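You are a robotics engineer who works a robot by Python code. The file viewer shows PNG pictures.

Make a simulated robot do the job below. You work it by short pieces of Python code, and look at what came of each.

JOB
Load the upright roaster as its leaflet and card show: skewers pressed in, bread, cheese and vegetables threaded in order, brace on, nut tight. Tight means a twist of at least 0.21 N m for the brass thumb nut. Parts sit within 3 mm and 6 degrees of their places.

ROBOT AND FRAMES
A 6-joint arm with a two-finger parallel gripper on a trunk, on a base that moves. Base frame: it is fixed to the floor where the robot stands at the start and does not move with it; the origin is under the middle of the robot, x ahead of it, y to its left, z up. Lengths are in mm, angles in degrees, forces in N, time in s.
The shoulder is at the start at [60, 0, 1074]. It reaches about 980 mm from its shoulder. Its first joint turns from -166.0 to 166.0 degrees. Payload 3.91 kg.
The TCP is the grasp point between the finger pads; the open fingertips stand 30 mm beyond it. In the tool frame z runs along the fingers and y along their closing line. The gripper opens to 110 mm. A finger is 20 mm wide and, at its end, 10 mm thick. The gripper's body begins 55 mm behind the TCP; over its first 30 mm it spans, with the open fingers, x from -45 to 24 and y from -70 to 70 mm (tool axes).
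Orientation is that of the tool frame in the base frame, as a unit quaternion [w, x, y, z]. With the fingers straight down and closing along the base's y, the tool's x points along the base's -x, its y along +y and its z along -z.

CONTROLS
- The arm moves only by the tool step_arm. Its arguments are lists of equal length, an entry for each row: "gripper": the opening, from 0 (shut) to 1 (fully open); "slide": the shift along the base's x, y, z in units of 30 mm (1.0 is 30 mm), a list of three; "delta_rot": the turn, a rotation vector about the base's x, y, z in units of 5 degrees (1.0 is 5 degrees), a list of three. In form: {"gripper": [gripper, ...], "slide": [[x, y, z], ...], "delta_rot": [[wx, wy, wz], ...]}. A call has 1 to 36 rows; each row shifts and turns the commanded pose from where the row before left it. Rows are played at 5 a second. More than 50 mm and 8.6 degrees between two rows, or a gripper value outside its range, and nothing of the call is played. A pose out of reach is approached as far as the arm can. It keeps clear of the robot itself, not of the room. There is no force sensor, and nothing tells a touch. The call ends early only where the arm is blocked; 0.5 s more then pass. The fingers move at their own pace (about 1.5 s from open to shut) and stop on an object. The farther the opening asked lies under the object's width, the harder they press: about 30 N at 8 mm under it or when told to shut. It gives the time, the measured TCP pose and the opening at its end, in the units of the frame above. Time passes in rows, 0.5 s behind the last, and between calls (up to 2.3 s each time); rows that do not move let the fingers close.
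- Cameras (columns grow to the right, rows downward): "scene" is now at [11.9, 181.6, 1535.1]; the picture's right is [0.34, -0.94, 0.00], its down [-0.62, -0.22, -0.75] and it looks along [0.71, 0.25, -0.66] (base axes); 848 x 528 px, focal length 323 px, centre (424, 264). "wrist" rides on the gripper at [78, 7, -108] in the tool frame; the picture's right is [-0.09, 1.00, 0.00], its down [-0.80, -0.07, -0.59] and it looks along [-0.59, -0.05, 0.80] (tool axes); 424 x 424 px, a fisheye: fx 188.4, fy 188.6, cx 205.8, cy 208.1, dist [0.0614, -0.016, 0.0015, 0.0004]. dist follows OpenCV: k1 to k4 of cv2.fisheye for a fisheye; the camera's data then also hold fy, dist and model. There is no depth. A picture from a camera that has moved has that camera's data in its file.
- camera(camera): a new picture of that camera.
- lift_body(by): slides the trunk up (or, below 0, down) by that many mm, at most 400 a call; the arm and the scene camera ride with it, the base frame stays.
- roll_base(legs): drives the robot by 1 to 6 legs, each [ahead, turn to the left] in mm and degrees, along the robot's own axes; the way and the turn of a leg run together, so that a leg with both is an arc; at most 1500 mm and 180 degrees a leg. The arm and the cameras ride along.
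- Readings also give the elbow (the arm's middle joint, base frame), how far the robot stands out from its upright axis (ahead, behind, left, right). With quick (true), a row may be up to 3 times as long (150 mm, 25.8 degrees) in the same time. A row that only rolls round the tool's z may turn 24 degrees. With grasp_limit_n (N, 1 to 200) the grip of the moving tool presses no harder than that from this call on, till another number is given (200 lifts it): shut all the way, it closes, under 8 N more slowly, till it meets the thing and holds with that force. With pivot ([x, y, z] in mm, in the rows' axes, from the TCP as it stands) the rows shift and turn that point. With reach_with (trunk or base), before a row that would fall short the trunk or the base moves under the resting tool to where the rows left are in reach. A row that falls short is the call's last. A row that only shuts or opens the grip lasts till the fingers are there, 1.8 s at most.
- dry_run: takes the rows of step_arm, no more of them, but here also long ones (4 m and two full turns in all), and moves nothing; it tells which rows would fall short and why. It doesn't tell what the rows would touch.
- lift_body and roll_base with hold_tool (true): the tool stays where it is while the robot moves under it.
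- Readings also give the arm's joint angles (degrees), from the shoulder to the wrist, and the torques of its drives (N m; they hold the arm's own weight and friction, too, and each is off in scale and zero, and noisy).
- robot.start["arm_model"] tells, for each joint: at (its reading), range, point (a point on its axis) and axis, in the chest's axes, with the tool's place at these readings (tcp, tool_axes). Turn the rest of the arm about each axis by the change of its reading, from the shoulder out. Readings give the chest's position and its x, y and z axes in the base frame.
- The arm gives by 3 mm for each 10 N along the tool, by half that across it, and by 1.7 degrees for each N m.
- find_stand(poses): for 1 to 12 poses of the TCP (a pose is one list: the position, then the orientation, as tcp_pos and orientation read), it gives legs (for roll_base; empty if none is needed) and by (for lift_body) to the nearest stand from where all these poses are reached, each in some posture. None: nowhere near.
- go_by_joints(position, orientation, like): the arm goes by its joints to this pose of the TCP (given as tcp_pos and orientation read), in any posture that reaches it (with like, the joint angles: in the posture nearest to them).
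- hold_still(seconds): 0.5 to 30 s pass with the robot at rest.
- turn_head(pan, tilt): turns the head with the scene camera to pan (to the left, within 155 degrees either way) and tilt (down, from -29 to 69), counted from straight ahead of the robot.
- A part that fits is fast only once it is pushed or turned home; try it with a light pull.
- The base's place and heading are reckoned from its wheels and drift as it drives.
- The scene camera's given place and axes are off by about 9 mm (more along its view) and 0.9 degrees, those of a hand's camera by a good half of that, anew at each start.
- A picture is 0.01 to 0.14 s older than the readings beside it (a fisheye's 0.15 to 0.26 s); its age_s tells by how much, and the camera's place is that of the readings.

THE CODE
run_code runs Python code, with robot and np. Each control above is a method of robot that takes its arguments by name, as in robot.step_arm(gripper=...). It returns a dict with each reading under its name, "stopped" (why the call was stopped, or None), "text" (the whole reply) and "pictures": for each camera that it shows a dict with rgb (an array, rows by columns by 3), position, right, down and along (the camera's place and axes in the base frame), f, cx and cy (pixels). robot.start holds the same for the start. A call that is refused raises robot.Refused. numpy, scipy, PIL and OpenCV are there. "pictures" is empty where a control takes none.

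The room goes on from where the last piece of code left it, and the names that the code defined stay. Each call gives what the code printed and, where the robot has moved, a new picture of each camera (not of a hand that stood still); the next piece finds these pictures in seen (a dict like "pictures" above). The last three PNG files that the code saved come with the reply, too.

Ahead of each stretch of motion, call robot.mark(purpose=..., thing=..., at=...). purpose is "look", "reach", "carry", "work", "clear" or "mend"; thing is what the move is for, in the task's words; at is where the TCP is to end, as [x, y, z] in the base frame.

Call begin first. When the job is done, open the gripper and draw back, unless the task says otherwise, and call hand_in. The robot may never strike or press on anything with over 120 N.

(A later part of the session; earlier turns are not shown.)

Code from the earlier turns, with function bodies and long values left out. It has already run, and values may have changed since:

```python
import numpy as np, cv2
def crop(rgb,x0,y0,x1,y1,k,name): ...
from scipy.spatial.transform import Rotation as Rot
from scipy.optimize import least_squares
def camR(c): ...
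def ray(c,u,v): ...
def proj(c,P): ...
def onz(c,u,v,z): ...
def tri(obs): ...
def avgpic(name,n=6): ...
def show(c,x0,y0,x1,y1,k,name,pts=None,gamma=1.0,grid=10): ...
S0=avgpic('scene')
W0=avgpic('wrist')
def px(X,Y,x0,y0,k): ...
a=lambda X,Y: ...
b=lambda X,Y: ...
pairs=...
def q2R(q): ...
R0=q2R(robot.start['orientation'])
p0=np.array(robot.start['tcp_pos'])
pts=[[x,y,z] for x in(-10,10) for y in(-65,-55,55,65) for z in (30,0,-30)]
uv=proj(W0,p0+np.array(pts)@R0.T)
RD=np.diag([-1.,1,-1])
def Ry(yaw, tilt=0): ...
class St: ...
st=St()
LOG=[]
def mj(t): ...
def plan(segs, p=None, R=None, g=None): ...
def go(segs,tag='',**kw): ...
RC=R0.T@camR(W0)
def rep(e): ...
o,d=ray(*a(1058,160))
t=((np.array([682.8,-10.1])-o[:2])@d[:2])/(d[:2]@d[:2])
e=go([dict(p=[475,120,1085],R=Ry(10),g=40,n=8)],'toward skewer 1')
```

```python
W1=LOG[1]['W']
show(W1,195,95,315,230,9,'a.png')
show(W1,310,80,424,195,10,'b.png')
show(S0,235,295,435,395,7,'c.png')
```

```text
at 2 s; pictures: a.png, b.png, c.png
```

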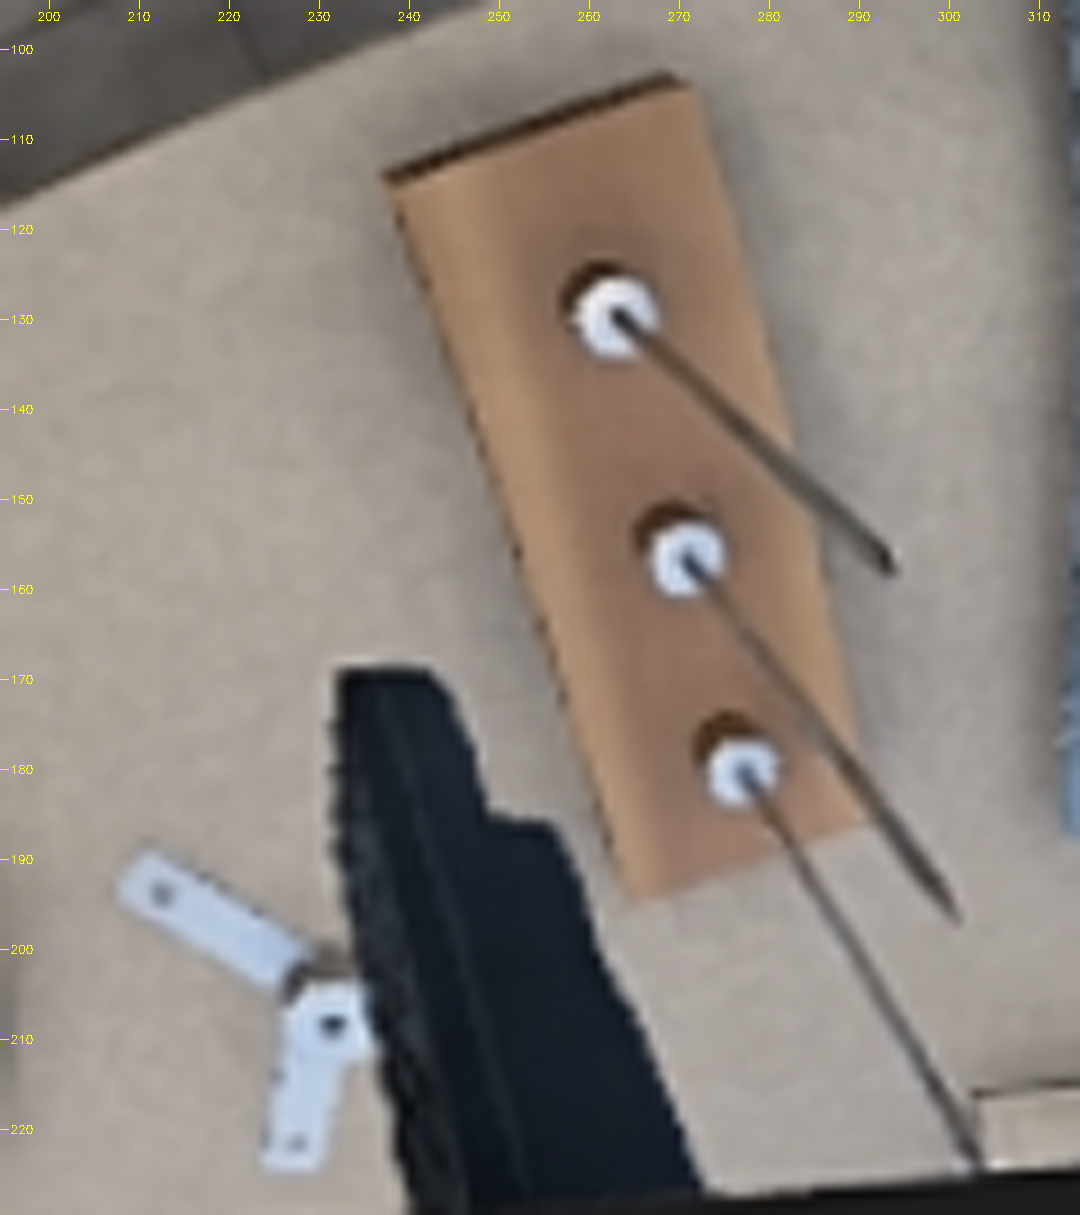

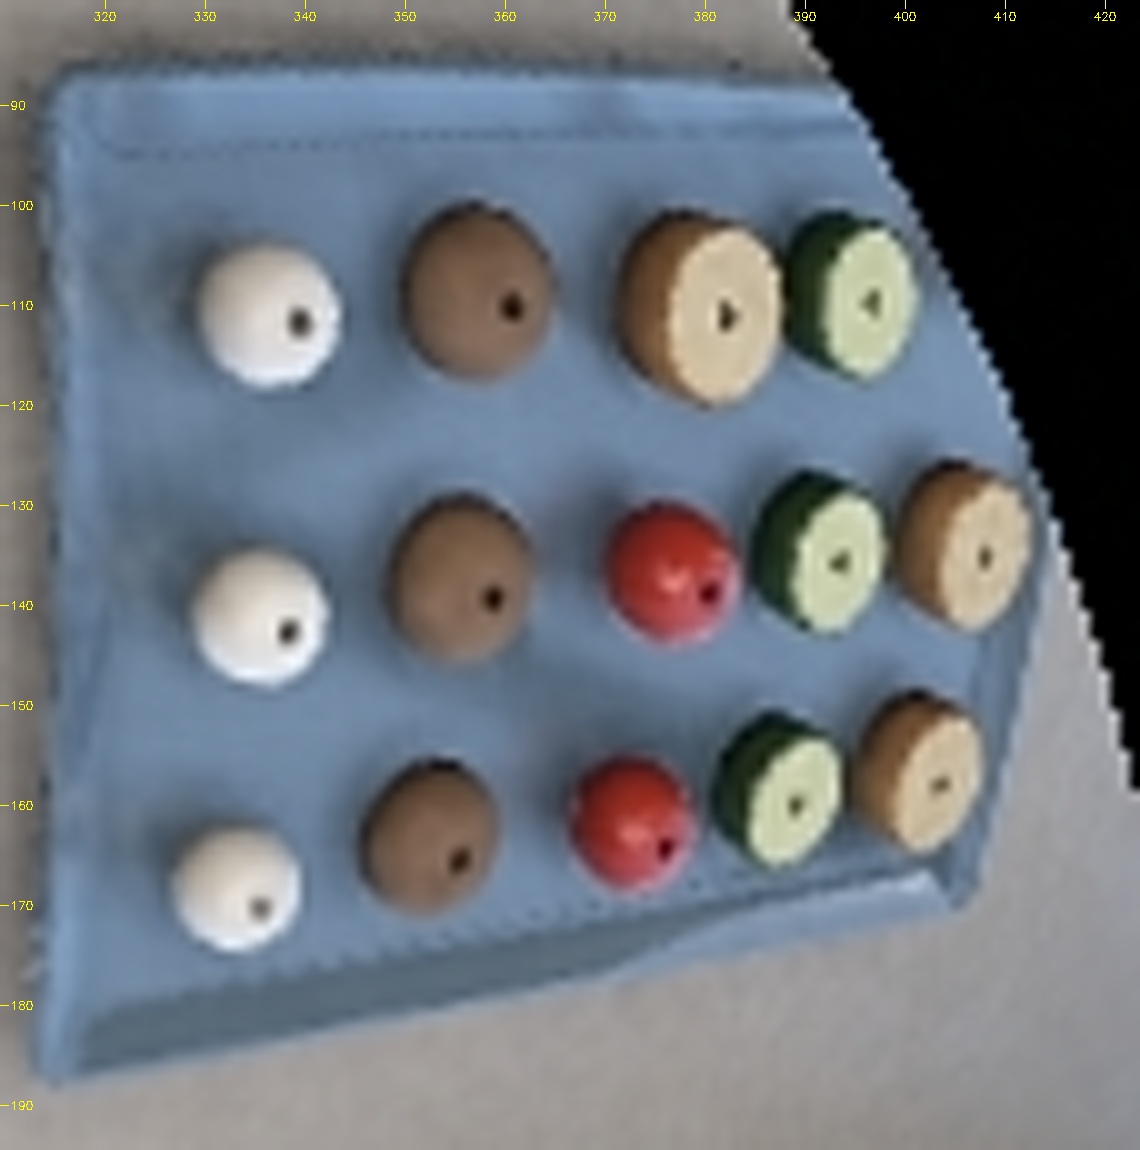

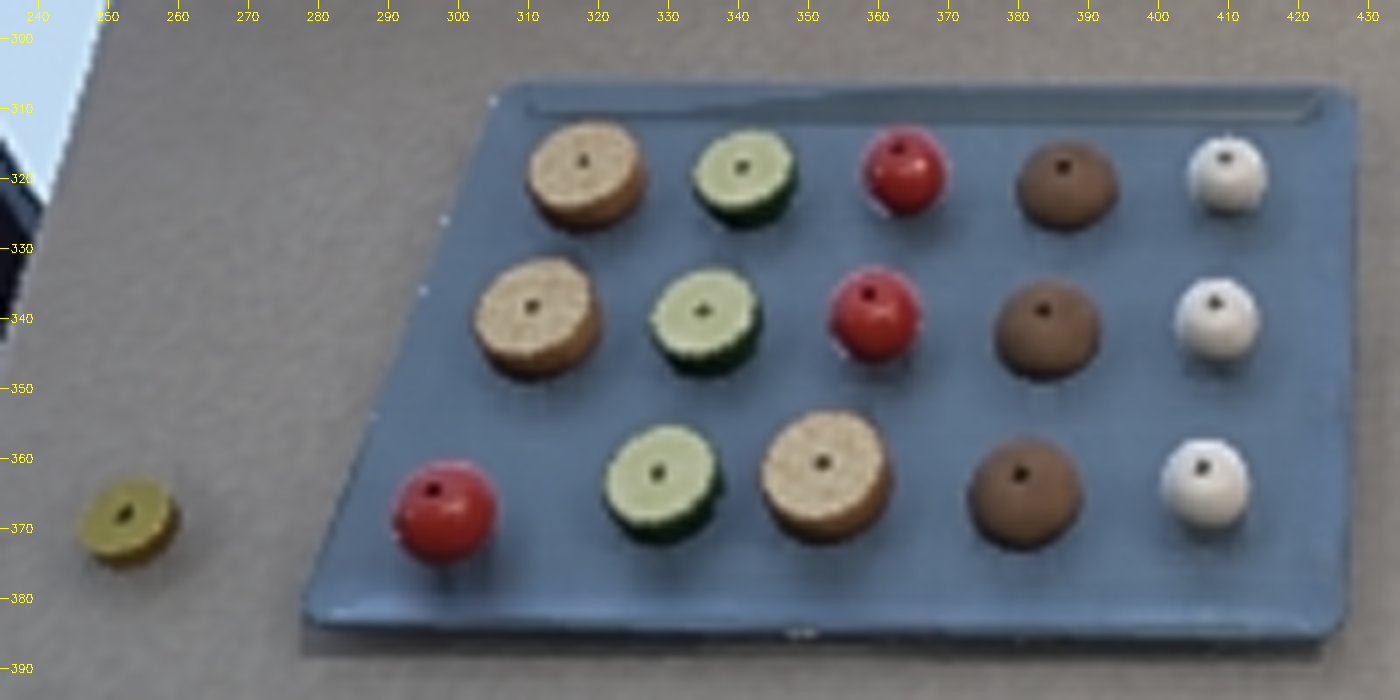

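```python
from scipy.ndimage import gaussian_filter, map_coordinates
from scipy.sparse import lil_matrix
def gray(c): return c['rgb'].astype(float).mean(2)
def blob(c,u,v,sig=1.0,sign=-1,rad=1.5,ch=None):
    g=gray(c) if ch is None else c['rgb'][...,ch].astype(float)
    x0,y0=int(round(u))-10,int(round(v))-10
    gp=np.pad(g,12,mode='edge')[y0+12:y0+33,x0+12:x0+33]
    d=sign*(gaussian_filter(gp,sig*0.7)-gaussian_filter(gp,sig*1.6))
    xs=np.arange(-rad,rad+.01,.05);X,Y=np.meshgrid(xs,xs)
    z=map_coordinates(d,[Y+v-y0,X+u-x0],order=3);i=np.unravel_index(z.argmax(),z.shape)
    return (u+X[i],v+Y[i]),z[i]
OBS={} # (view,name)->(u,v,sigma)
def vc(view): return S0 if view=='S' else LOG[view]['W']
def add(view,name,uv,s=0.4,ref=None,**k):
    if ref: uv,_=blob(vc(view),*uv,sig=ref,**k); s=min(s,0.25)
    OBS[(view,name)]=(uv[0],uv[1],s)
for k,(pa,pb) in pairs.items():
    if k.startswith('blk') or k=='postbase': continue
    r=1.0 if k.startswith(('sock','hub','arm')) else None
    s=0.8 if k.startswith('tip') else 0.35
    add('S',k,pa[1:],s,ref=r); 
    if k!='hub': add(0,k,pb[1:],s,ref=r)
add('S','armR',a(538,452)[1:],ref=1);add('S','armB',a(450,276)[1:],ref=1)
f=lambda X,Y:px(X,Y,195,95,9)
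for k,p in dict(col1=(615,315),col2=(685,560),col3=(742,770)).items(): add(1,k,f(*p),.35)
for k,p in dict(tip1=(895,577),tip2=(961,922)).items(): add(1,k,f(*p),.8)
for k,p in dict(hub=(332,1024),armR=(162,893),armB=(296,1142)).items(): add(1,k,f(*p),ref=1)
add(1,'sockR',px(392,631,0,0,3),ref=1)
f=lambda X,Y:px(X,Y,310,80,10)
for k,p in dict(z0=(299,322),m0=(512,306),b0=(726,316),c0=(872,301),z1=(288,631),m1=(493,597),t1=(709,593),c1=(839,562),b1=(984,557),z2=(260,907),m2=(459,860),t2=(666,848),c2=(795,803),b2=(940,783)).items(): add(1,k,f(*p),ref=1,ch=0)
f=lambda X,Y:px(X,Y,235,295,7)
for k,p in dict(z0=(1202,467),m0=(1020,473),b0=(822,463),c0=(657,472),t0=(433,489),z1=(1215,302),m1=(1043,310),t1=(868,293),c1=(703,311),b1=(532,306),z2=(1225,158),m2=(1063,166),t2=(898,148),c2=(742,167),b2=(583,161),nut=(125,514)).items(): add('S',k,f(*p),ref=1,ch=0)
for k,p in dict(z0=(1265,134),z1=(1272,297),z2=(1269,445),m1=(1352,268),m2=(1346,410)).items(): add(0,k,b(*p)[1:],ref=1,ch=0)
FING=[(0,[10,55,30],(273.0,167.6),1.),(0,[-10,55,30],(271,187.2),1.5),(0,[10,-55,30],(142.2,177.2),1.),(0,[-10,-55,30],(146.8,193.6),1.5),(1,[10,20,30],(231.9,168.9),.7),(1,[10,-20,30],(181,173.7),.7)]
PT={};VP={};HE=np.zeros(6);SE=np.zeros(6)
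def orth(R): u,_,vt=np.linalg.svd(R); return u@vt
RC=orth(sum(q2R(e['r']['orientation']).T@camR(e['W']) for e in LOG))
PC=np.array([78,7,-108.])
rv=lambda w:Rot.from_rotvec(np.radians(w)).as_matrix()
def mk(base,p,R):
    c=dict(base);c['position']=p;c['right'],c['down'],c['along']=R.T;return c
def toolcam(he=None,base=None):
    he=HE if he is None else he
    return mk(base or W0,PC+he[:3],rv(he[3:])@RC)
def prior(i):
    e=LOG[i]; return e.get('pp',e['cp']),e.get('pR',e['cR'])
def tpose(i,d=None):
    d=VP.get(i,np.zeros(6)) if d is None else d
    p,R=prior(i); return p+d[:3],rv(d[3:])@R
def wcam(i,he=None,d=None):
    he=HE if he is None else he
    p,R=tpose(i,d); return mk(LOG[i]['W'],p+R@(PC+he[:3]),R@rv(he[3:])@RC)
def scam(se=None,base=None):
    se=SE if se is None else se
    return mk(base or S0,S0['position']+se[:3],rv(se[3:])@camR(S0))
def cam(v): return scam() if v=='S' else wcam(v)
EXTRA=[] # functions of the point dict -> residuals
def BA(sp=0.5,sr=0.1,verbose=True):
    global HE,SE
    from collections import Counter
    cnt=Counter(n for v,n in OBS); names=[n for n in cnt if cnt[n]>=2]
    views=sorted({v for v,n in OBS if v!='S'})
    for n in names:
        if n not in PT: PT[n]=tri([(cam(v),o[0],o[1]) for (v,m),o in OBS.items() if m==n])[0]
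    x0=np.r_[HE,SE,np.concatenate([VP.get(v,np.zeros(6)) for v in views]),np.concatenate([PT[n] for n in names])]
    byv={v:[(names.index(n),o) for (w,n),o in OBS.items() if w==v and n in names] for v in ['S']+views}
    byv={v:(np.array([i for i,o in l]),np.array([o for i,o in l])) for v,l in byv.items() if l}
    nv=len(views)
    def res(x,det=False):
        he,se=x[:6],x[6:12];D=x[12:12+6*nv].reshape(-1,6);P=x[12+6*nv:].reshape(-1,3);out=[];dd={}
        for v,(I,O) in byv.items():
            c=scam(se) if v=='S' else wcam(v,he,D[views.index(v)])
            r=proj(c,P[I])-O[:,:2];dd[v]=r;r=r/O[:,2:]
            n=np.linalg.norm(r,axis=1,keepdims=True)+1e-9; r=r*np.sqrt(np.where(n<2,1,(4*n-4)/n**2));out.append(r.ravel())
        tc=toolcam(he);r=proj(tc,np.array([f[1] for f in FING],float))-np.array([f[2] for f in FING]);dd['F']=r
        out.append((r/np.array([f[3] for f in FING])[:,None]).ravel())
        out+=[he[:3]/3,he[3:]/.35,se[:3]/6,se[3:]/.6,(D[:,:3]/sp).ravel(),(D[:,3:]/sr).ravel()]
        pd=dict(zip(names,P))
        for fn in EXTRA: out.append(np.atleast_1d(fn(pd)))
        return dd if det else np.concatenate(out)
    s=least_squares(res,x0,method='lm');x=s.x
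    HE,SE=x[:6].copy(),x[6:12].copy()
    for i,v in enumerate(views): VP[v]=x[12+6*i:18+6*i].copy()
    C=np.sqrt(np.diag(np.linalg.inv(s.jac.T@s.jac)))
    global SD; SD={}
    for i,n in enumerate(names): PT[n]=x[12+6*nv+3*i:][:3].copy();SD[n]=C[12+6*nv+3*i:][:3]
    dd=res(x,True)
    print('HE',HE,'+-',C[:6]);print('SE',SE,'cost',2*s.cost,'dof',len(s.fun)-len(x))
    for v in byv:
        r=dd[v];nn=np.linalg.norm(r,axis=1)
        if verbose or v in views[-3:]: print(v,'rms %.2f'%np.sqrt((r**2).mean()),VP.get(v,''),[(names[i],r[j].round(1).tolist()) for j,i in enumerate(byv[v][0]) if nn[j]>2.5*byv[v][1][j,2]])
    if verbose: print('F',dd['F'].round(1).tolist())
BA()
for n in PT: print(n,PT[n],SD[n])
```

```text
HE [-2.6  -0.96 -0.08  0.3  -0.2  -0.1 ] +- [0.89 0.75 1.15 0.23 0.28 0.22]
SE [-2.88  2.61  3.28  0.72  0.69  0.41] cost 23.261028172982336 dof 61
S rms 0.14  []
0 rms 0.13 [-0.09  0.1   0.04  0.06  0.03 -0.01] []
1 rms 0.12 [ 0.11 -0.12 -0.06 -0.07 -0.05  0.01] []
F [[0.2, -0.5], [-0.0, 0.8], [-0.6, -0.1], [0.6, 3.2], [-0.7, 0.3], [0.9, -0.7]]
sockB [745.69  28.87 831.02] [3.69 1.6  3.94]
sockL [647.83  26.3  829.84] [2.57 1.4  3.49]
sockR [697.47 -57.84 831.88] [2.94 1.54 3.57]
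col1 [468.64 224.61 840.22] [1.73 1.61 3.2 ]
col2 [520.85 253.3  839.96] [2.02 1.81 3.34]
col3 [572.01 281.78 840.41] [2.39 2.05 3.49]
tip1 [468.11 225.41 987.57] [1.55 1.85 2.86]
tip2 [519.96 254.43 988.06] [2.04 2.19 2.99]
tip3 [571.72 282.23 989.59] [2.68 2.75 3.2 ]
hub [671.07 197.88 821.86] [4.66 1.82 5.59]
armhole [641.61 247.04 807.19] [2.74 2.01 3.57]
armR [644.25 148.13 804.66] [4.4 1.6 5.9]
armB [725.79 198.03 808.32] [6.25 1.99 6.7 ]
z0 [397.77 384.42 833.57] [1.95 2.58 3.7 ]
m0 [377.17 445.83 827.75] [2.12 3.08 4.02]
b0 [357.1  513.78 828.81] [2.31 3.7  4.28]
c0 [334.63 567.72 827.3 ] [2.47 4.25 4.55]
z1 [462.85 406.22 834.33] [2.19 2.77 3.76]
m1 [441.8  467.41 829.18] [2.32 3.3  4.06]
t1 [420.91 528.48 838.71] [2.46 3.83 4.22]
c1 [399.83 589.52 827.35] [2.64 4.48 4.6 ]
b1 [379.19 651.08 828.89] [2.81 5.16 4.87]
z2 [527.75 428.08 834.61] [2.54 3.   3.87]
m2 [506.7  489.77 829.15] [2.66 3.55 4.16]
t2 [485.72 550.54 839.14] [2.8  4.11 4.34]
c2 [465.22 611.98 827.27] [2.96 4.76 4.7 ]
b2 [443.64 670.97 831.15] [3.08 5.4  4.91]
at 2 s; pictures: none, as the robot has not moved
```

```python
e=go([dict(p=[468,225,1036],R=Ry(22),g=36,n=7)],'above skewer 1')
def overlay(i,x0=60,y0=60,x1=424,y1=250,k=4,name='a.png',gamma=.85,names=None):
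    c=cam(i); ns=names or list(PT); uv=proj(c,np.array([PT[n] for n in ns]))
    show(c,x0,y0,x1,y1,k,name,pts=uv,gamma=gamma,grid=10 if k>=5 else 20)
overlay(2)
overlay(2,150,100,290,240,8,'b.png')
```

```text
#2 above skewer 1 t 4.1 cmd [ 468.  225. 1036.] tcp-cmd [-0.2 -2.7  0.3] cam-cmd [ 0.21 -0.99 -1.31] rot [-0.23 -0.04 -0.32] camrot [-0.16 -0.04 -0.24] grip 36.2
    J [-28.9, 17.1, 0.0, 112.1, -0.3, 50.8, 7.3] tq [0.71, -16.31, 0.01, -6.94, 0.01, 0.02, -0.14] chest [0.7, 0.7, 1074.2]
at 4 s; pictures: scene, wrist, a.png, b.png
```

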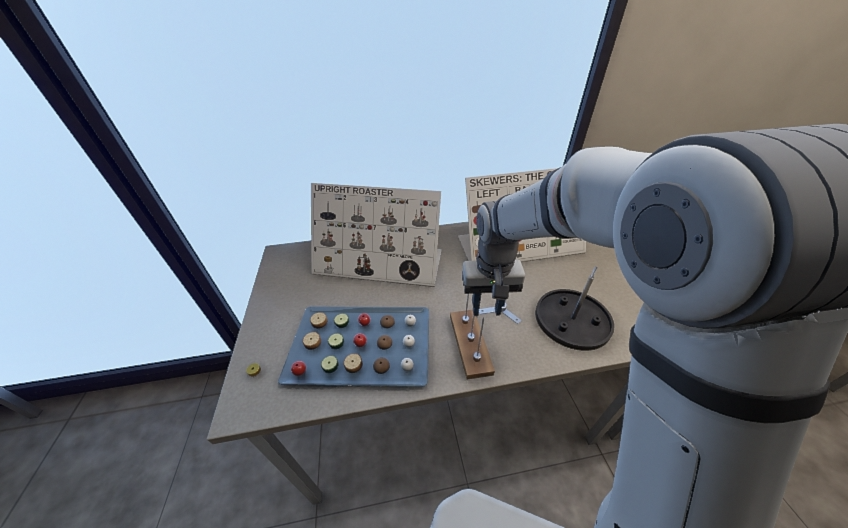

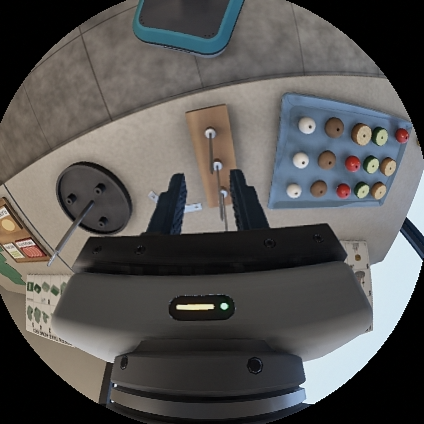

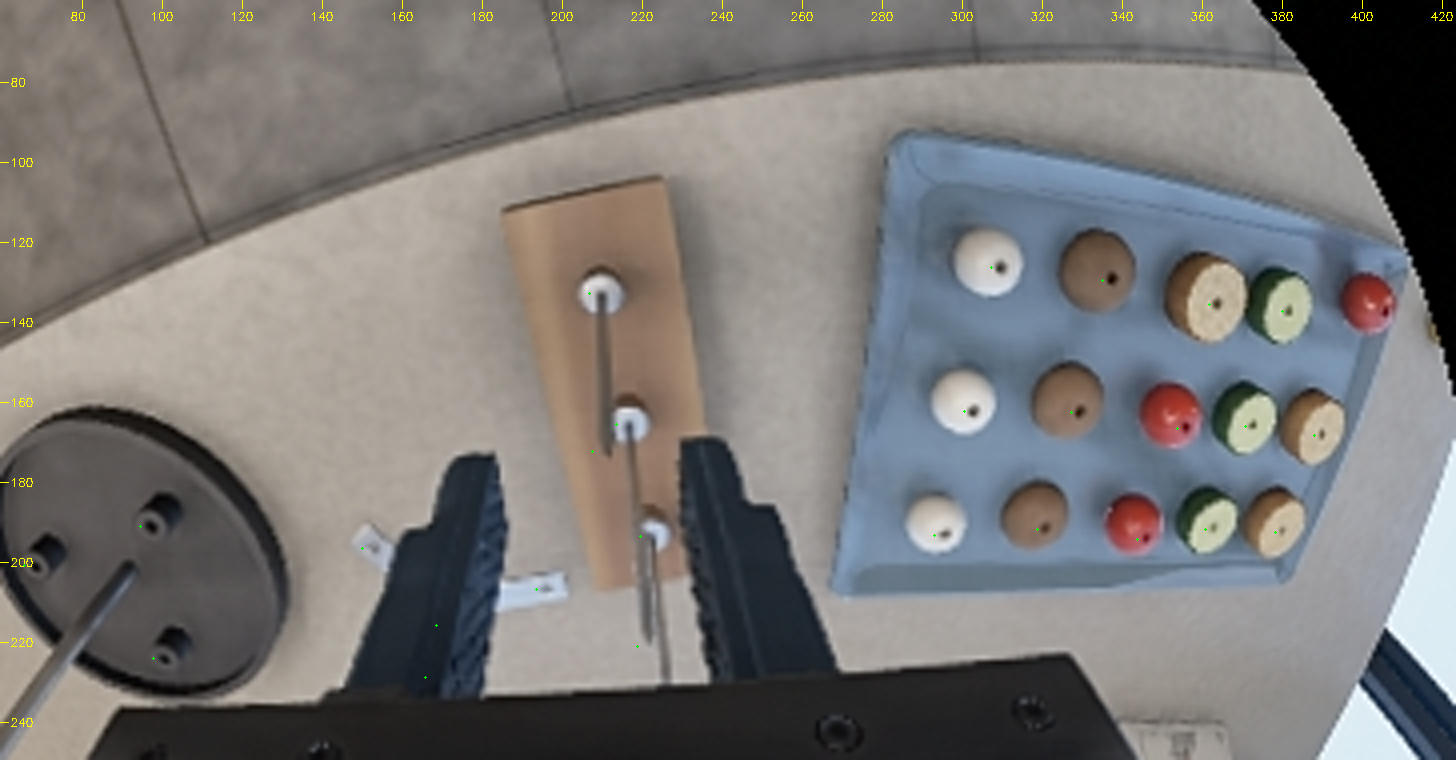

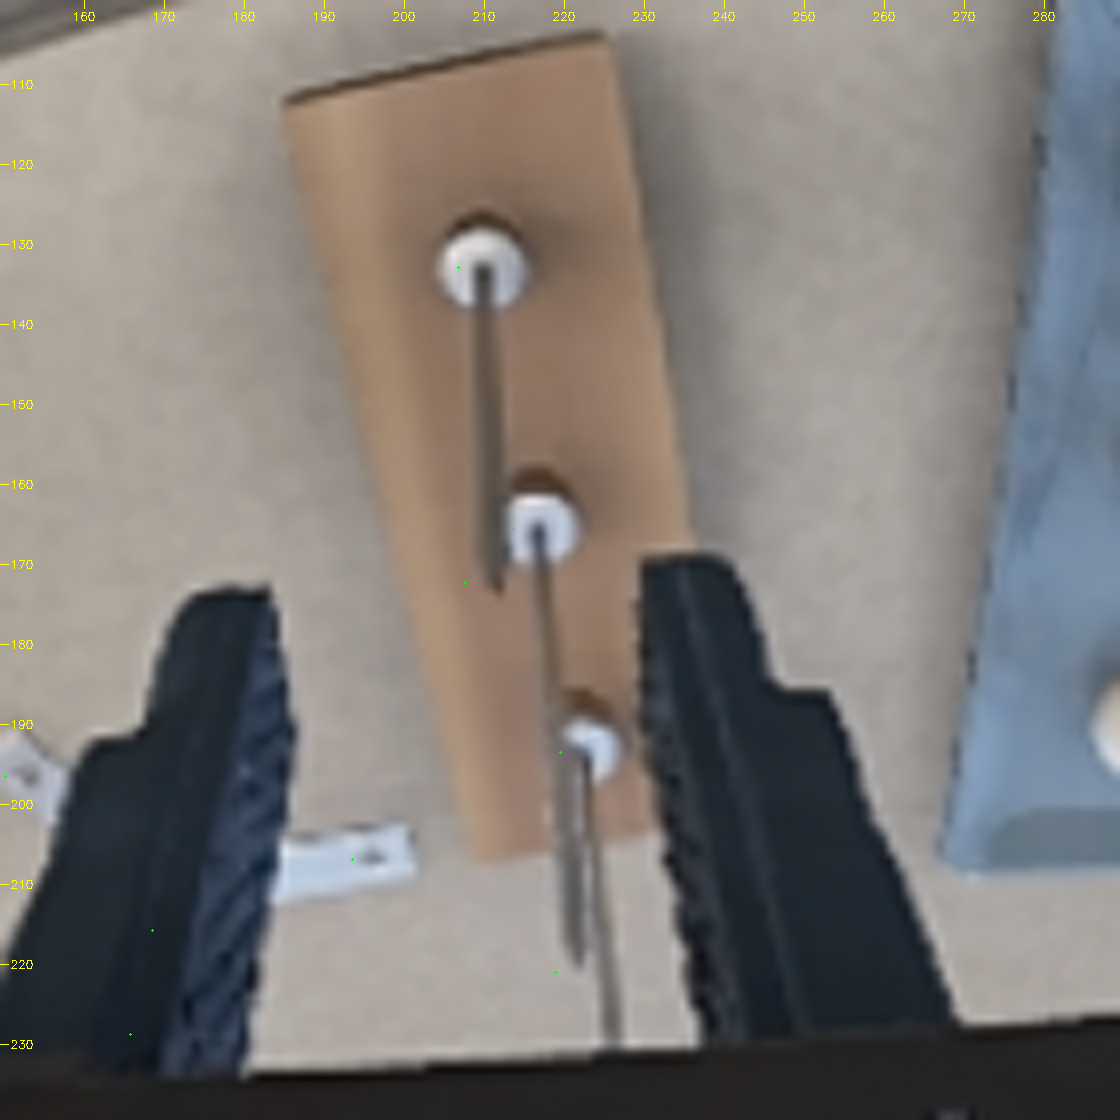

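```python
AM=robot.start['arm_model']
def fk(r):
    J=np.array(r['joint angles'])-np.array(AM['at']);p=np.array(AM['tcp'],float);R=np.array(AM['tool_axes'],float).T
    for j in range(6,-1,-1):
        ax=np.array(AM['axis'][j],float)
        if not ax.any(): continue
        Q=rv(ax/np.linalg.norm(ax)*J[j]);o=np.array(AM['point'][j]);p=o+Q@(p-o);R=Q@R
    return np.array(r['chest position'])+p,R
def setprior(e):
    r=e['r'];Rm=q2R(r['orientation']);Rw=camR(e['W'])@RC.T
    e['pR']=orth(Rm+Rw);e['pp']=(np.array(r['tcp_pos'])+e['W']['position']-e['pR']@PC)/2
for e in LOG:
    setprior(e);p,R=fk(e['r']);print(e['pp']-e['cp'],'fk',p-e['cp'],np.degrees(Rot.from_matrix(R@e['cR'].T).as_rotvec()))
GONE=set()
def blobnames(): return [n for n in PT if n not in GONE and (n[0] in 'zmtcb' and len(n)==2 or n.startswith(('sock','hub','arm','nut')))]
def auto(i,names=None,rad=1.5,shift=(0,0),thr=4,skip=()):
    c=cam(i);got=[]
    for n in names or blobnames():
        if n in skip: continue
        uv=proj(c,PT[n])+shift
        if not(5<uv[0]<418 and 5<uv[1]<230-(uv[0]-210)*.05) or np.hypot(uv[0]-206,uv[1]-208)>212: continue
        d=np.linalg.norm(PT[n]-c['position']);sig=max(1.0,1.6*188/d)
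        w,z=blob(c,*uv,sig=sig,rad=rad,ch=0)
        if z>thr and np.abs(np.array(w)-uv).max()<rad-.06: OBS[(i,n)]=(w[0],w[1],.25*max(1,sig*.8));got.append((n,round(float(z))))
    print('auto',i,got)
PT['t0']=onz(scam(),*OBS[('S','t0')][:2],838.7)
auto(2,rad=2.2,shift=(2,0),skip=('hub','armB'))
f=lambda X,Y:px(X,Y,150,100,8)
for k,p in dict(col1=(483,268),col2=(539,528)).items(): add(2,k,f(*p),.35)
for k,p in dict(tip1=(497,597),tip2=(579,970)).items(): add(2,k,f(*p),.7)
FING+= [(2,[10,18.1,30],f(641,559),.7),(2,[10,-18.1,30],f(271,589),.7)]
FING[3]=FING[3][:3]+(4.,)
BA(.7,.1)
for n in PT: print(n,PT[n],SD.get(n))
overlay(2,40,150,160,280,8,'a.png',gamma=.6)
```

```text
[-0.32 -0.03 -0.87] fk [0.22 0.24 0.08] [ 0.   -0.01 -0.01]
[-0.53  1.15 -0.51] fk [-0.06  1.04  0.19] [-0.02  0.09  0.19]
[ 0.01 -1.9  -0.51] fk [-0.45 -0.6   0.07] [-0.2  -0.12 -0.22]
auto 2 [('sockB', 22), ('sockL', 30), ('sockR', 25), ('armhole', 25), ('armR', 22), ('z0', 65), ('m0', 40), ('b0', 57), ('c0', 47), ('z1', 71), ('m1', 38), ('t1', 37), ('c1', 49), ('b1', 39), ('z2', 51), ('m2', 26), ('t2', 27), ('c2', 33), ('b2', 26)]
HE [-2.84 -0.81  0.79  0.32 -0.2   0.03] +- [0.8  0.6  1.1  0.18 0.24 0.19]
SE [-5.2   4.02  5.48  0.75  0.8   0.4 ] cost 32.50940710824496 dof 111
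S rms 0.15  []
0 rms 0.10 [-0.22  0.2   0.09  0.05  0.05 -0.01] []
1 rms 0.19 [ 0.46 -0.06 -0.29 -0.05 -0.05 -0.  ] []
2 rms 0.13 [-0.18 -0.19  0.13 -0.01 -0.03  0.02] []
F [[0.6, -0.4], [0.4, 0.9], [-0.9, 0.3], [0.4, 3.6], [-0.6, 0.5], [0.7, -0.5], [-0.7, 0.1], [0.6, -0.2]]
sockB [748.07  29.23 826.08] [2.56 1.42 2.73]
sockL [649.05  26.65 825.17] [1.97 1.22 2.47]
sockR [700.26 -58.34 826.01] [2.43 1.39 2.76]
col1 [468.83 226.82 835.44] [1.33 1.11 2.5 ]
col2 [521.47 255.88 834.86] [1.56 1.28 2.62]
col3 [573.2  284.35 835.57] [1.91 1.63 2.86]
tip1 [469.09 227.35 984.74] [1.23 1.04 2.28]
tip2 [520.26 255.66 985.37] [1.71 1.34 2.41]
tip3 [572.92 284.68 986.14] [2.45 2.48 2.92]
hub [673.31 199.76 816.4 ] [3.92 1.51 4.75]
armhole [643.   248.98 802.2 ] [2.1  1.48 2.69]
armR [647.5  149.72 797.41] [2.96 1.31 3.9 ]
armB [728.61 199.91 802.53] [5.26 1.68 5.72]
z0 [397.56 387.98 828.83] [1.43 1.82 2.78]
m0 [376.51 449.71 823.42] [1.55 2.2  2.98]
b0 [356.56 518.51 824.11] [1.7  2.66 3.14]
c0 [334.07 573.16 822.34] [1.84 3.06 3.3 ]
z1 [463.38 409.99 829.42] [1.62 1.99 2.85]
m1 [442.06 471.62 824.16] [1.72 2.4  3.04]
t1 [420.79 533.2  834.25] [1.81 2.79 3.11]
c1 [399.68 594.93 822.65] [1.96 3.27 3.36]
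b1 [378.74 656.9  824.39] [2.1  3.76 3.53]
z2 [528.56 432.14 829.7 ] [1.92 2.19 2.94]
m2 [507.56 494.2  824.04] [2.   2.62 3.13]
t2 [486.3  555.54 834.32] [2.08 3.04 3.23]
c2 [465.44 617.41 822.5 ] [2.2  3.52 3.46]
b2 [444.06 677.31 825.93] [2.3  3.99 3.59]
t0 [297.46 631.88 838.7 ] None
at 4 s; pictures: a.png
```

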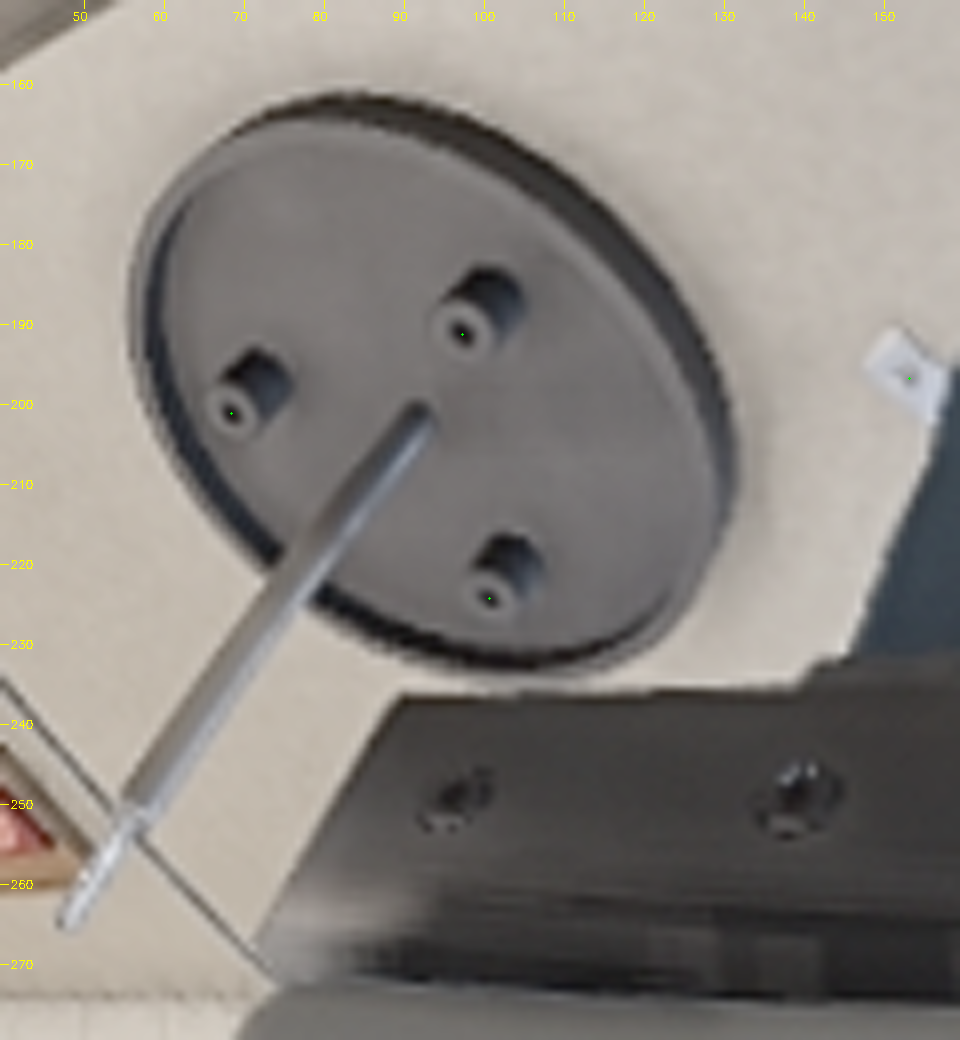

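```python
def setprior(e):
    r=e['r'];Rm=q2R(r['orientation']);Rw=camR(e['W'])@RC.T;p,R=fk(r)
    e['pR']=orth(Rm+Rw+2*R);e['pp']=(np.array(r['tcp_pos'])+e['W']['position']-e['pR']@PC+3*p)/5
for e in LOG: setprior(e)
add('S','ptop',a(1090,86)[1:],.7);add('S','psh',a(1058,160)[1:],.7)
f=lambda X,Y:px(X,Y,40,150,8)
add(2,'ptop',f(66,924),.7);add(2,'psh',f(135,820),.7)
BA(.5,.08,False)
for n in ['ptop','psh','col1','tip1','sockB','sockL','sockR']: print(n,PT[n])
_go=go
def go(segs,tag='',**kw):
    e=_go(segs,tag,**kw);setprior(e);p,R=fk(e['r']);print('    fk-cmd',p-e['cp'],'est-cmd',e['pp']-e['cp']);return e
t=PT['tip1']
robot.mark(purpose='reach',thing='nearest skewer',at=[469,227,960])
e=go([dict(p=[t[0],t[1],960],g=16,n=6),dict(n=1),dict(g=0,n=1),dict(n=1)],'grip skewer 1')
overlay(3,150,90,290,240,7,'b.png')
```

```text
HE [-2.81 -0.96  0.85  0.3  -0.22 -0.06] +- [0.78 0.56 1.09 0.16 0.23 0.17]
SE [-6.74  3.8   7.6   0.76  0.8   0.51] cost 36.034329661596374 dof 113
0 rms 0.10 [-0.22  0.06  0.05  0.03  0.05  0.02] []
1 rms 0.19 [ 0.33  0.16 -0.17 -0.03 -0.05 -0.01] []
2 rms 0.14 [-0.06 -0.25  0.07 -0.01 -0.02  0.  ] []
ptop [ 699.14    0.87 1001.34]
psh [697.21   2.09 969.51]
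col1 [469.11 227.71 834.49]
tip1 [469.31 228.2  984.35]
sockB [749.84  29.87 825.16]
sockL [650.36  27.11 824.25]
sockR [701.95 -58.15 825.08]
#3 grip skewer 1 t 6.6 cmd [469.31 228.2  960.  ] tcp-cmd [-1.21 -0.9  -1.5 ] cam-cmd [-0.08  0.01 -1.04] rot [-0.25  0.07  0.15] camrot [-0.19  0.13  0.17] grip 3.4
    J [-29.1, 24.5, 0.0, 115.2, -0.2, 40.5, 7.2] tq [0.46, -17.72, -0.08, -6.46, -0.21, 0.1, -0.07] chest [0.7, 0.7, 1074.2]
    fk-cmd [ 0.19 -0.44 -0.  ] est-cmd [-0.13 -0.47 -0.51]
at 7 s; pictures: scene, wrist, b.png
```

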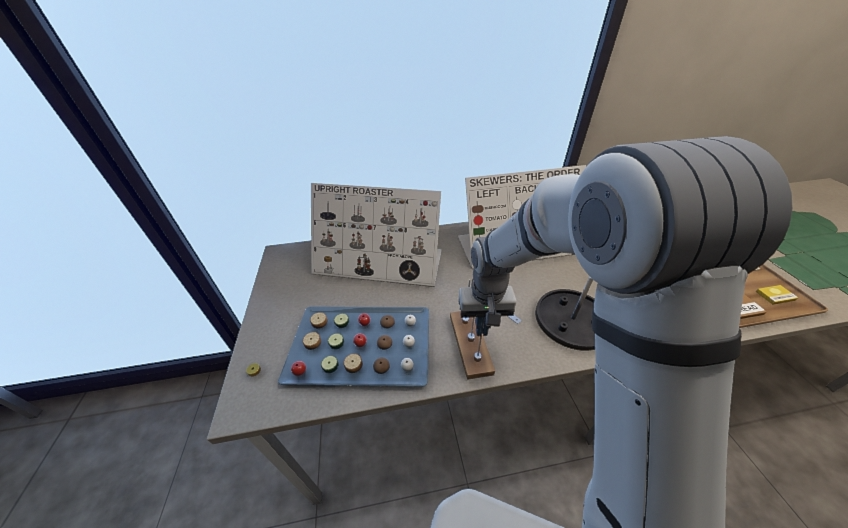

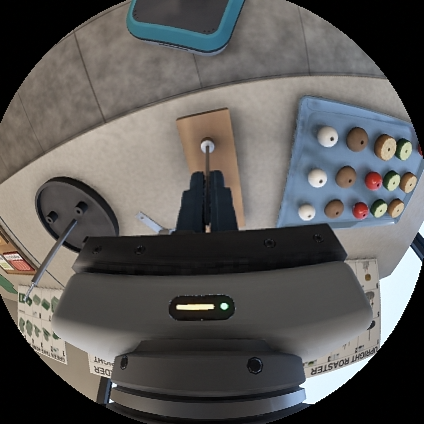

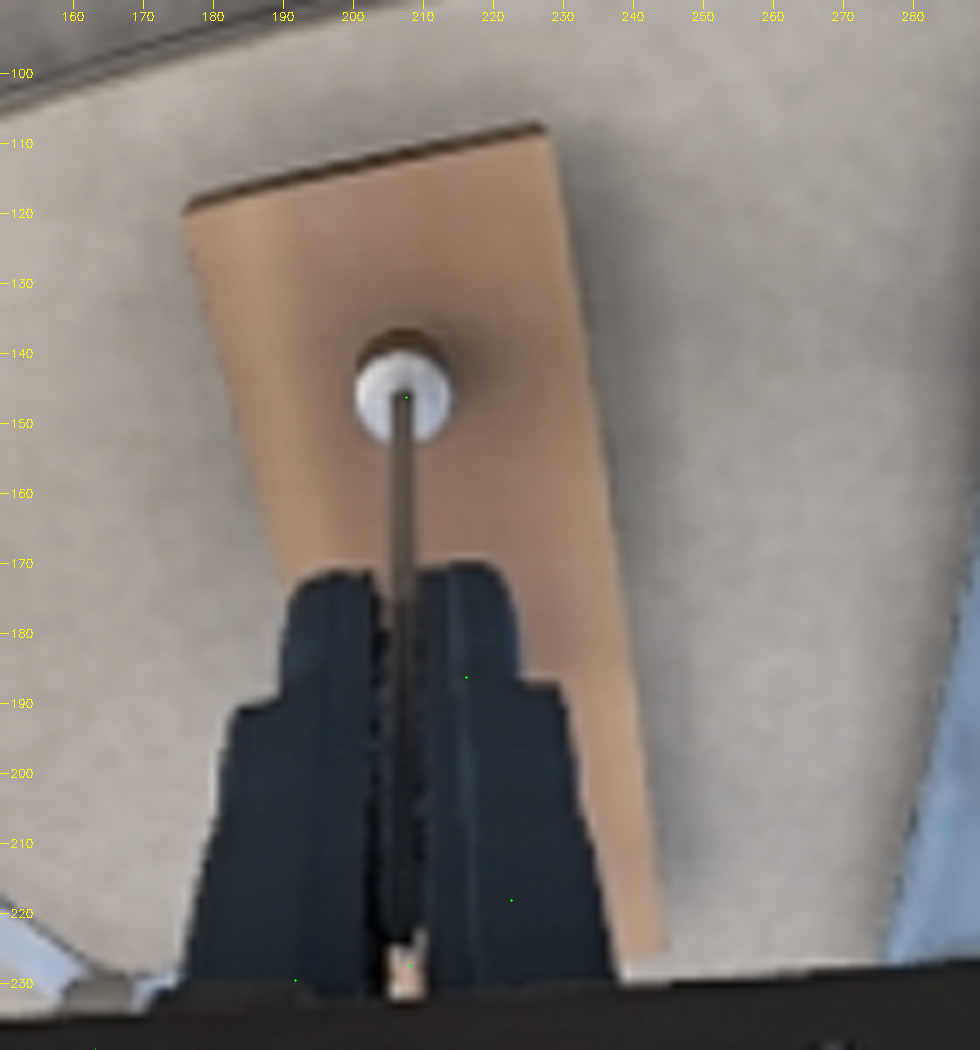

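```python
auto(3,rad=2,skip=('hub','armB','armhole','sockB'))
f=lambda X,Y:px(X,Y,150,90,7)
add(3,'col1',f(404,397),.3)
BA(.5,.08,False)
for n in ['ptop','psh','col1','tip1','sockB','sockL','sockR','armR','armhole']: print(n,PT[n],SD[n])
p,R=tpose(3);print('collar in tool',R.T@(PT['col1']-p))
robot.mark(purpose='carry',thing='skewer to the back socket',at=[750,30,965])
e=go([dict(p=st.p+[0,0,60],n=6),dict(p=[722,66,1012],n=11,ov=2)],'carry skewer 1')
overlay(4,120,90,290,240,7,'b.png',gamma=.7)
show(e['S'],520,230,660,370,7,'a.png',gamma=.7)
```

```text
auto 3 [('sockL', 33), ('sockR', 26), ('armR', 25), ('z0', 68), ('m0', 40), ('b0', 61), ('c0', 42), ('z1', 70), ('m1', 41), ('t1', 43), ('c1', 47), ('b1', 41), ('z2', 49), ('m2', 35), ('t2', 40), ('c2', 40), ('b2', 28)]
HE [-2.76 -0.98  0.94  0.3  -0.25 -0.07] +- [0.73 0.5  1.08 0.14 0.19 0.17]
SE [-6.86  2.99  8.13  0.79  0.82  0.56] cost 42.930537100271934 dof 149
1 rms 0.19 [ 0.34  0.24 -0.26 -0.02 -0.04 -0.01] []
2 rms 0.15 [ 0.   -0.17 -0.09  0.   -0.01  0.01] []
3 rms 0.08 [-0.05 -0.07  0.19 -0.01 -0.01 -0.  ] []
ptop [ 699.76    0.77 1000.95] [4.51 2.51 3.06]
psh [697.82   2.02 969.09] [4.89 2.67 3.62]
col1 [469.21 227.54 834.63] [0.97 0.71 2.02]
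tip1 [469.36 228.27 984.27] [1.11 0.89 2.1 ]
sockB [750.52  29.95 824.6 ] [2.1  1.22 2.27]
sockL [651.19  27.18 823.26] [1.5  1.01 1.86]
sockR [703.15 -58.41 823.74] [1.88 1.13 2.07]
armR [648.57 150.76 796.66] [2.1  1.04 2.7 ]
armhole [644.36 250.62 800.71] [1.63 1.16 2.24]
collar in tool [ -0.38   0.23 125.05]
#4 carry skewer 1 t 10.3 cmd [ 722.   66. 1012.] tcp-cmd [-1.4 -1.  -1.9] cam-cmd [-1.4  -0.48 -0.79] rot [ 0.02 -0.11  0.15] camrot [ 0.01 -0.16  0.36] grip 3.5
    J [-5.6, 45.0, 0.0, 68.8, 0.0, 66.2, -16.5] tq [0.57, -26.03, -0.03, -8.15, -0.06, 0.01, -0.14] chest [0.9, 0.7, 1074.2]
    fk-cmd [-1.04 -0.58 -1.18] est-cmd [-1.2  -0.69 -1.27]
at 10 s; pictures: scene, wrist, b.png, a.png
```

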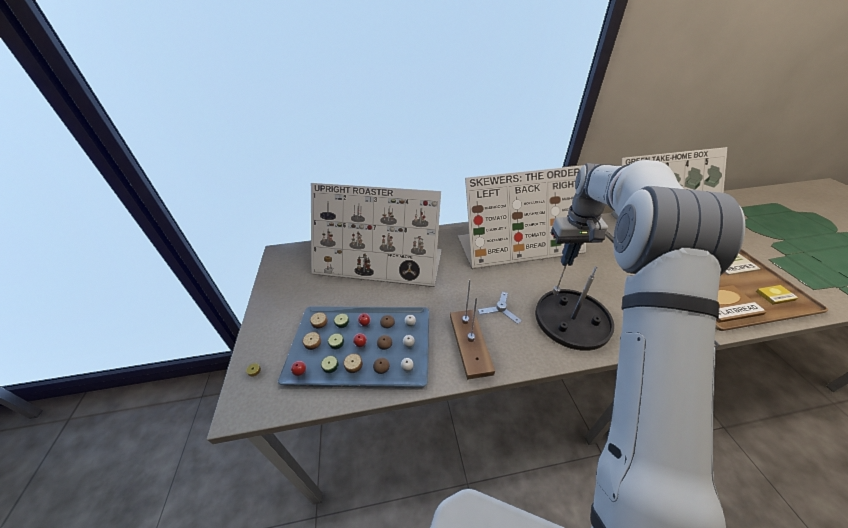

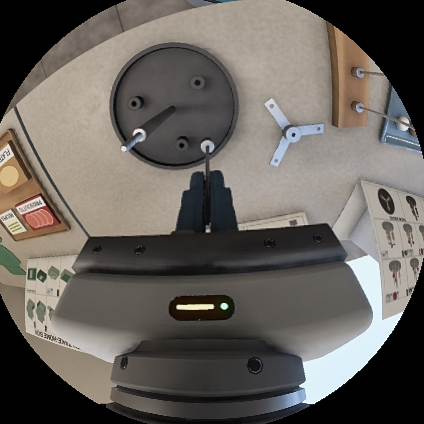

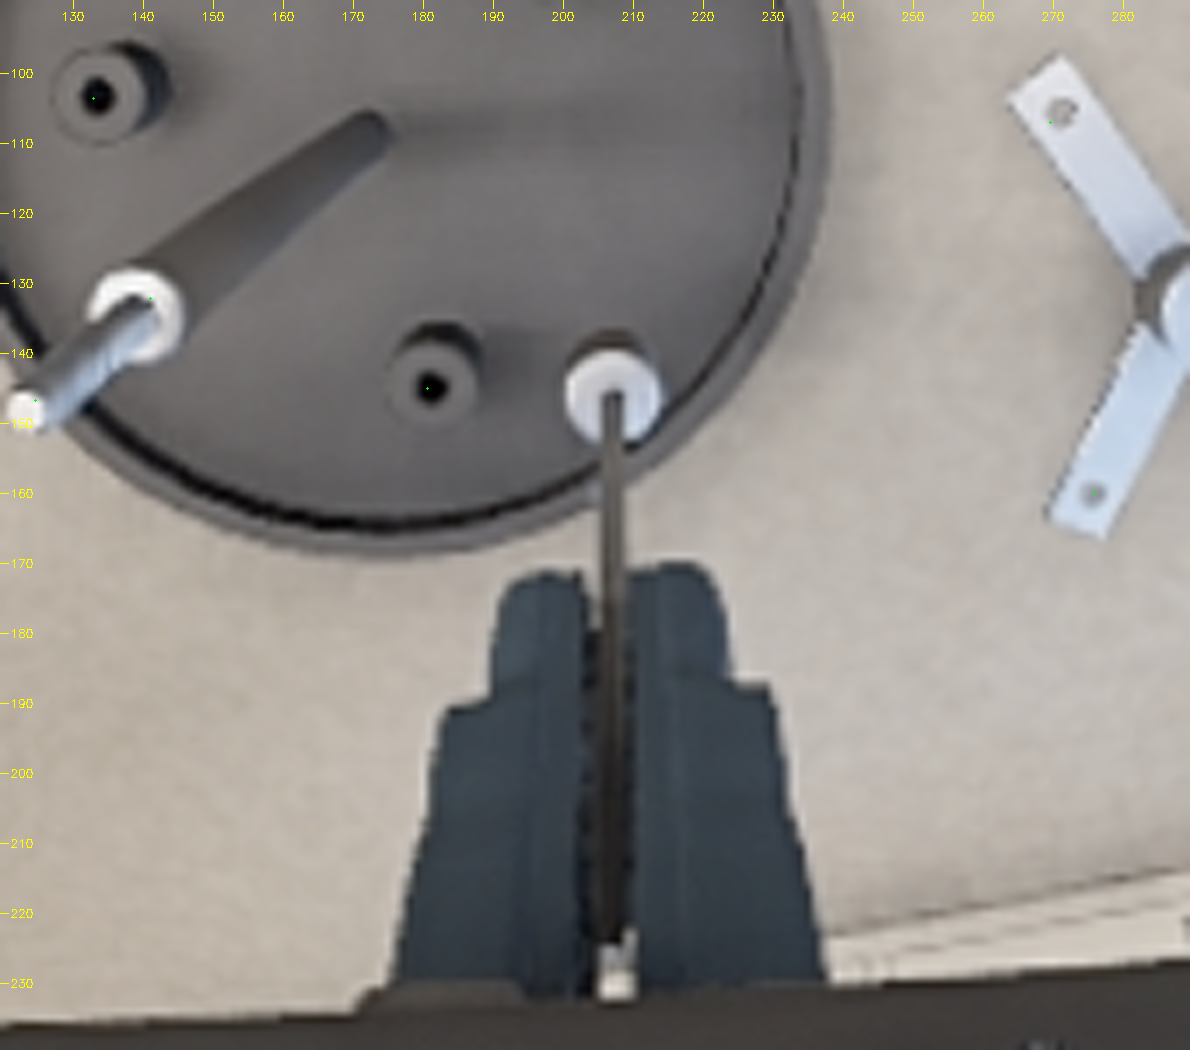

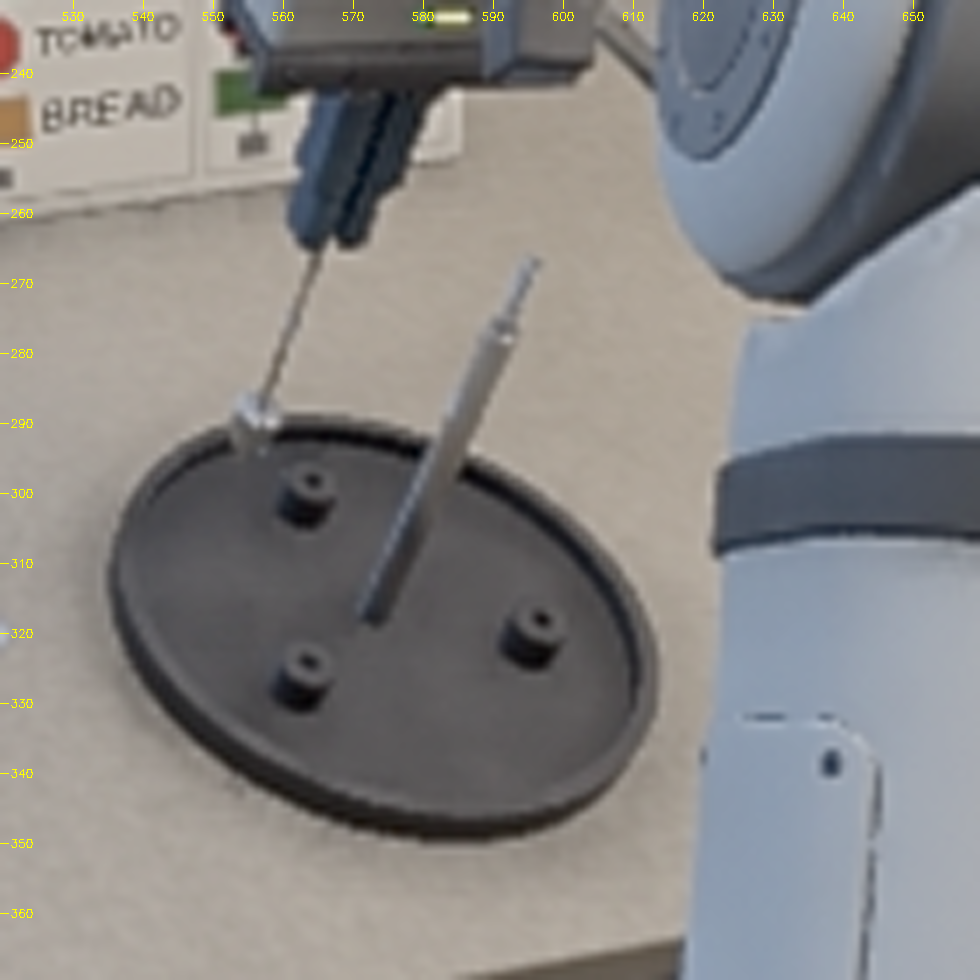

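```python
def auto(i,names=None,rad=1.5,shift=(0,0),thr=4,skip=()):
    c=cam(i);got=[]
    for n in names or blobnames():
        if n in skip: continue
        uv=proj(c,PT[n])+shift
        if not(5<uv[0]<418 and 5<uv[1]<230-(uv[0]-210)*.05) or np.hypot(uv[0]-206,uv[1]-208)>212: continue
        d=np.linalg.norm(PT[n]-c['position']);sig=max(1.0,(2.6 if n.startswith(('sock','hub')) else 1.9)*188/d)
        w,z=blob(c,*uv,sig=sig,rad=rad,ch=0)
        if z>thr and np.abs(np.array(w)-uv).max()<rad-.06: OBS[(i,n)]=(w[0],w[1],.22*max(1,sig*.6));got.append((n,round(float(z))))
    print('auto',i,got)
auto(4,rad=2.6,names=['sockB','sockL','sockR','armR','armB','armhole','hub'])
f=lambda X,Y:px(X,Y,120,90,7)
add(4,'psh',f(137,315),.4);add(4,'ptop',f(26,411),.5)
print(proj(cam(4),np.array([PT['col2'],PT['col3']])))
BA(.5,.08,False)
for n in ['ptop','psh','col1','tip1','sockB','sockL','sockR','armR','armhole','armB','hub']: print(n,PT[n],SD[n])
p,R=tpose(3);ct=R.T@(PT['col1']-p);print('collar in tool',ct)
p,R=tpose(4)
S=scam(base=LOG[4]['S'])
show(S,540,275,575,310,24,'a.png',pts=proj(S,np.array([p+R@(ct+[0,0,d]) for d in (0,10,20,30,40)])),gamma=.6,grid=5)
overlay(4,250,50,410,190,7,'b.png')
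```

```text
auto 4 [('sockB', 38), ('sockL', 31), ('sockR', 43), ('armB', 29), ('armhole', 32), ('hub', 71)]
[[359.78  71.88]
 [359.37 106.87]]
HE [-2.61 -0.99  0.75  0.32 -0.26 -0.12] +- [0.66 0.43 1.05 0.12 0.15 0.11]
SE [-7.    1.76  7.97  0.83  0.8   0.64] cost 47.00213772667784 dof 165
2 rms 0.16 [-0.08 -0.2  -0.07  0.01 -0.01  0.01] []
3 rms 0.08 [-0.13 -0.1   0.29 -0.   -0.01 -0.  ] []
4 rms 0.04 [ 0.15 -0.22 -0.07 -0.04 -0.01  0.01] []
ptop [ 701.54   -0.55 1000.33] [1.25 0.9  2.14]
psh [700.93   0.   967.41] [1.12 0.81 2.19]
col1 [468.91 227.44 835.28] [0.83 0.64 1.87]
tip1 [469.02 228.14 984.77] [1.05 0.87 2.04]
sockB [750.18  30.34 825.2 ] [1.12 0.78 1.8 ]
sockL [650.37  27.75 824.44] [0.93 0.67 1.48]
sockR [702.8  -57.86 824.46] [1.06 0.8  1.65]
armR [648.18 150.91 797.34] [1.92 0.75 2.56]
armhole [643.65 250.6  801.69] [0.98 0.82 1.57]
armB [731.66 201.95 800.07] [1.14 0.92 1.81]
hub [673.98 201.13 816.18] [0.98 0.82 1.62]
collar in tool [ -0.15   0.23 124.5 ]
at 10 s; pictures: a.png, b.png
```

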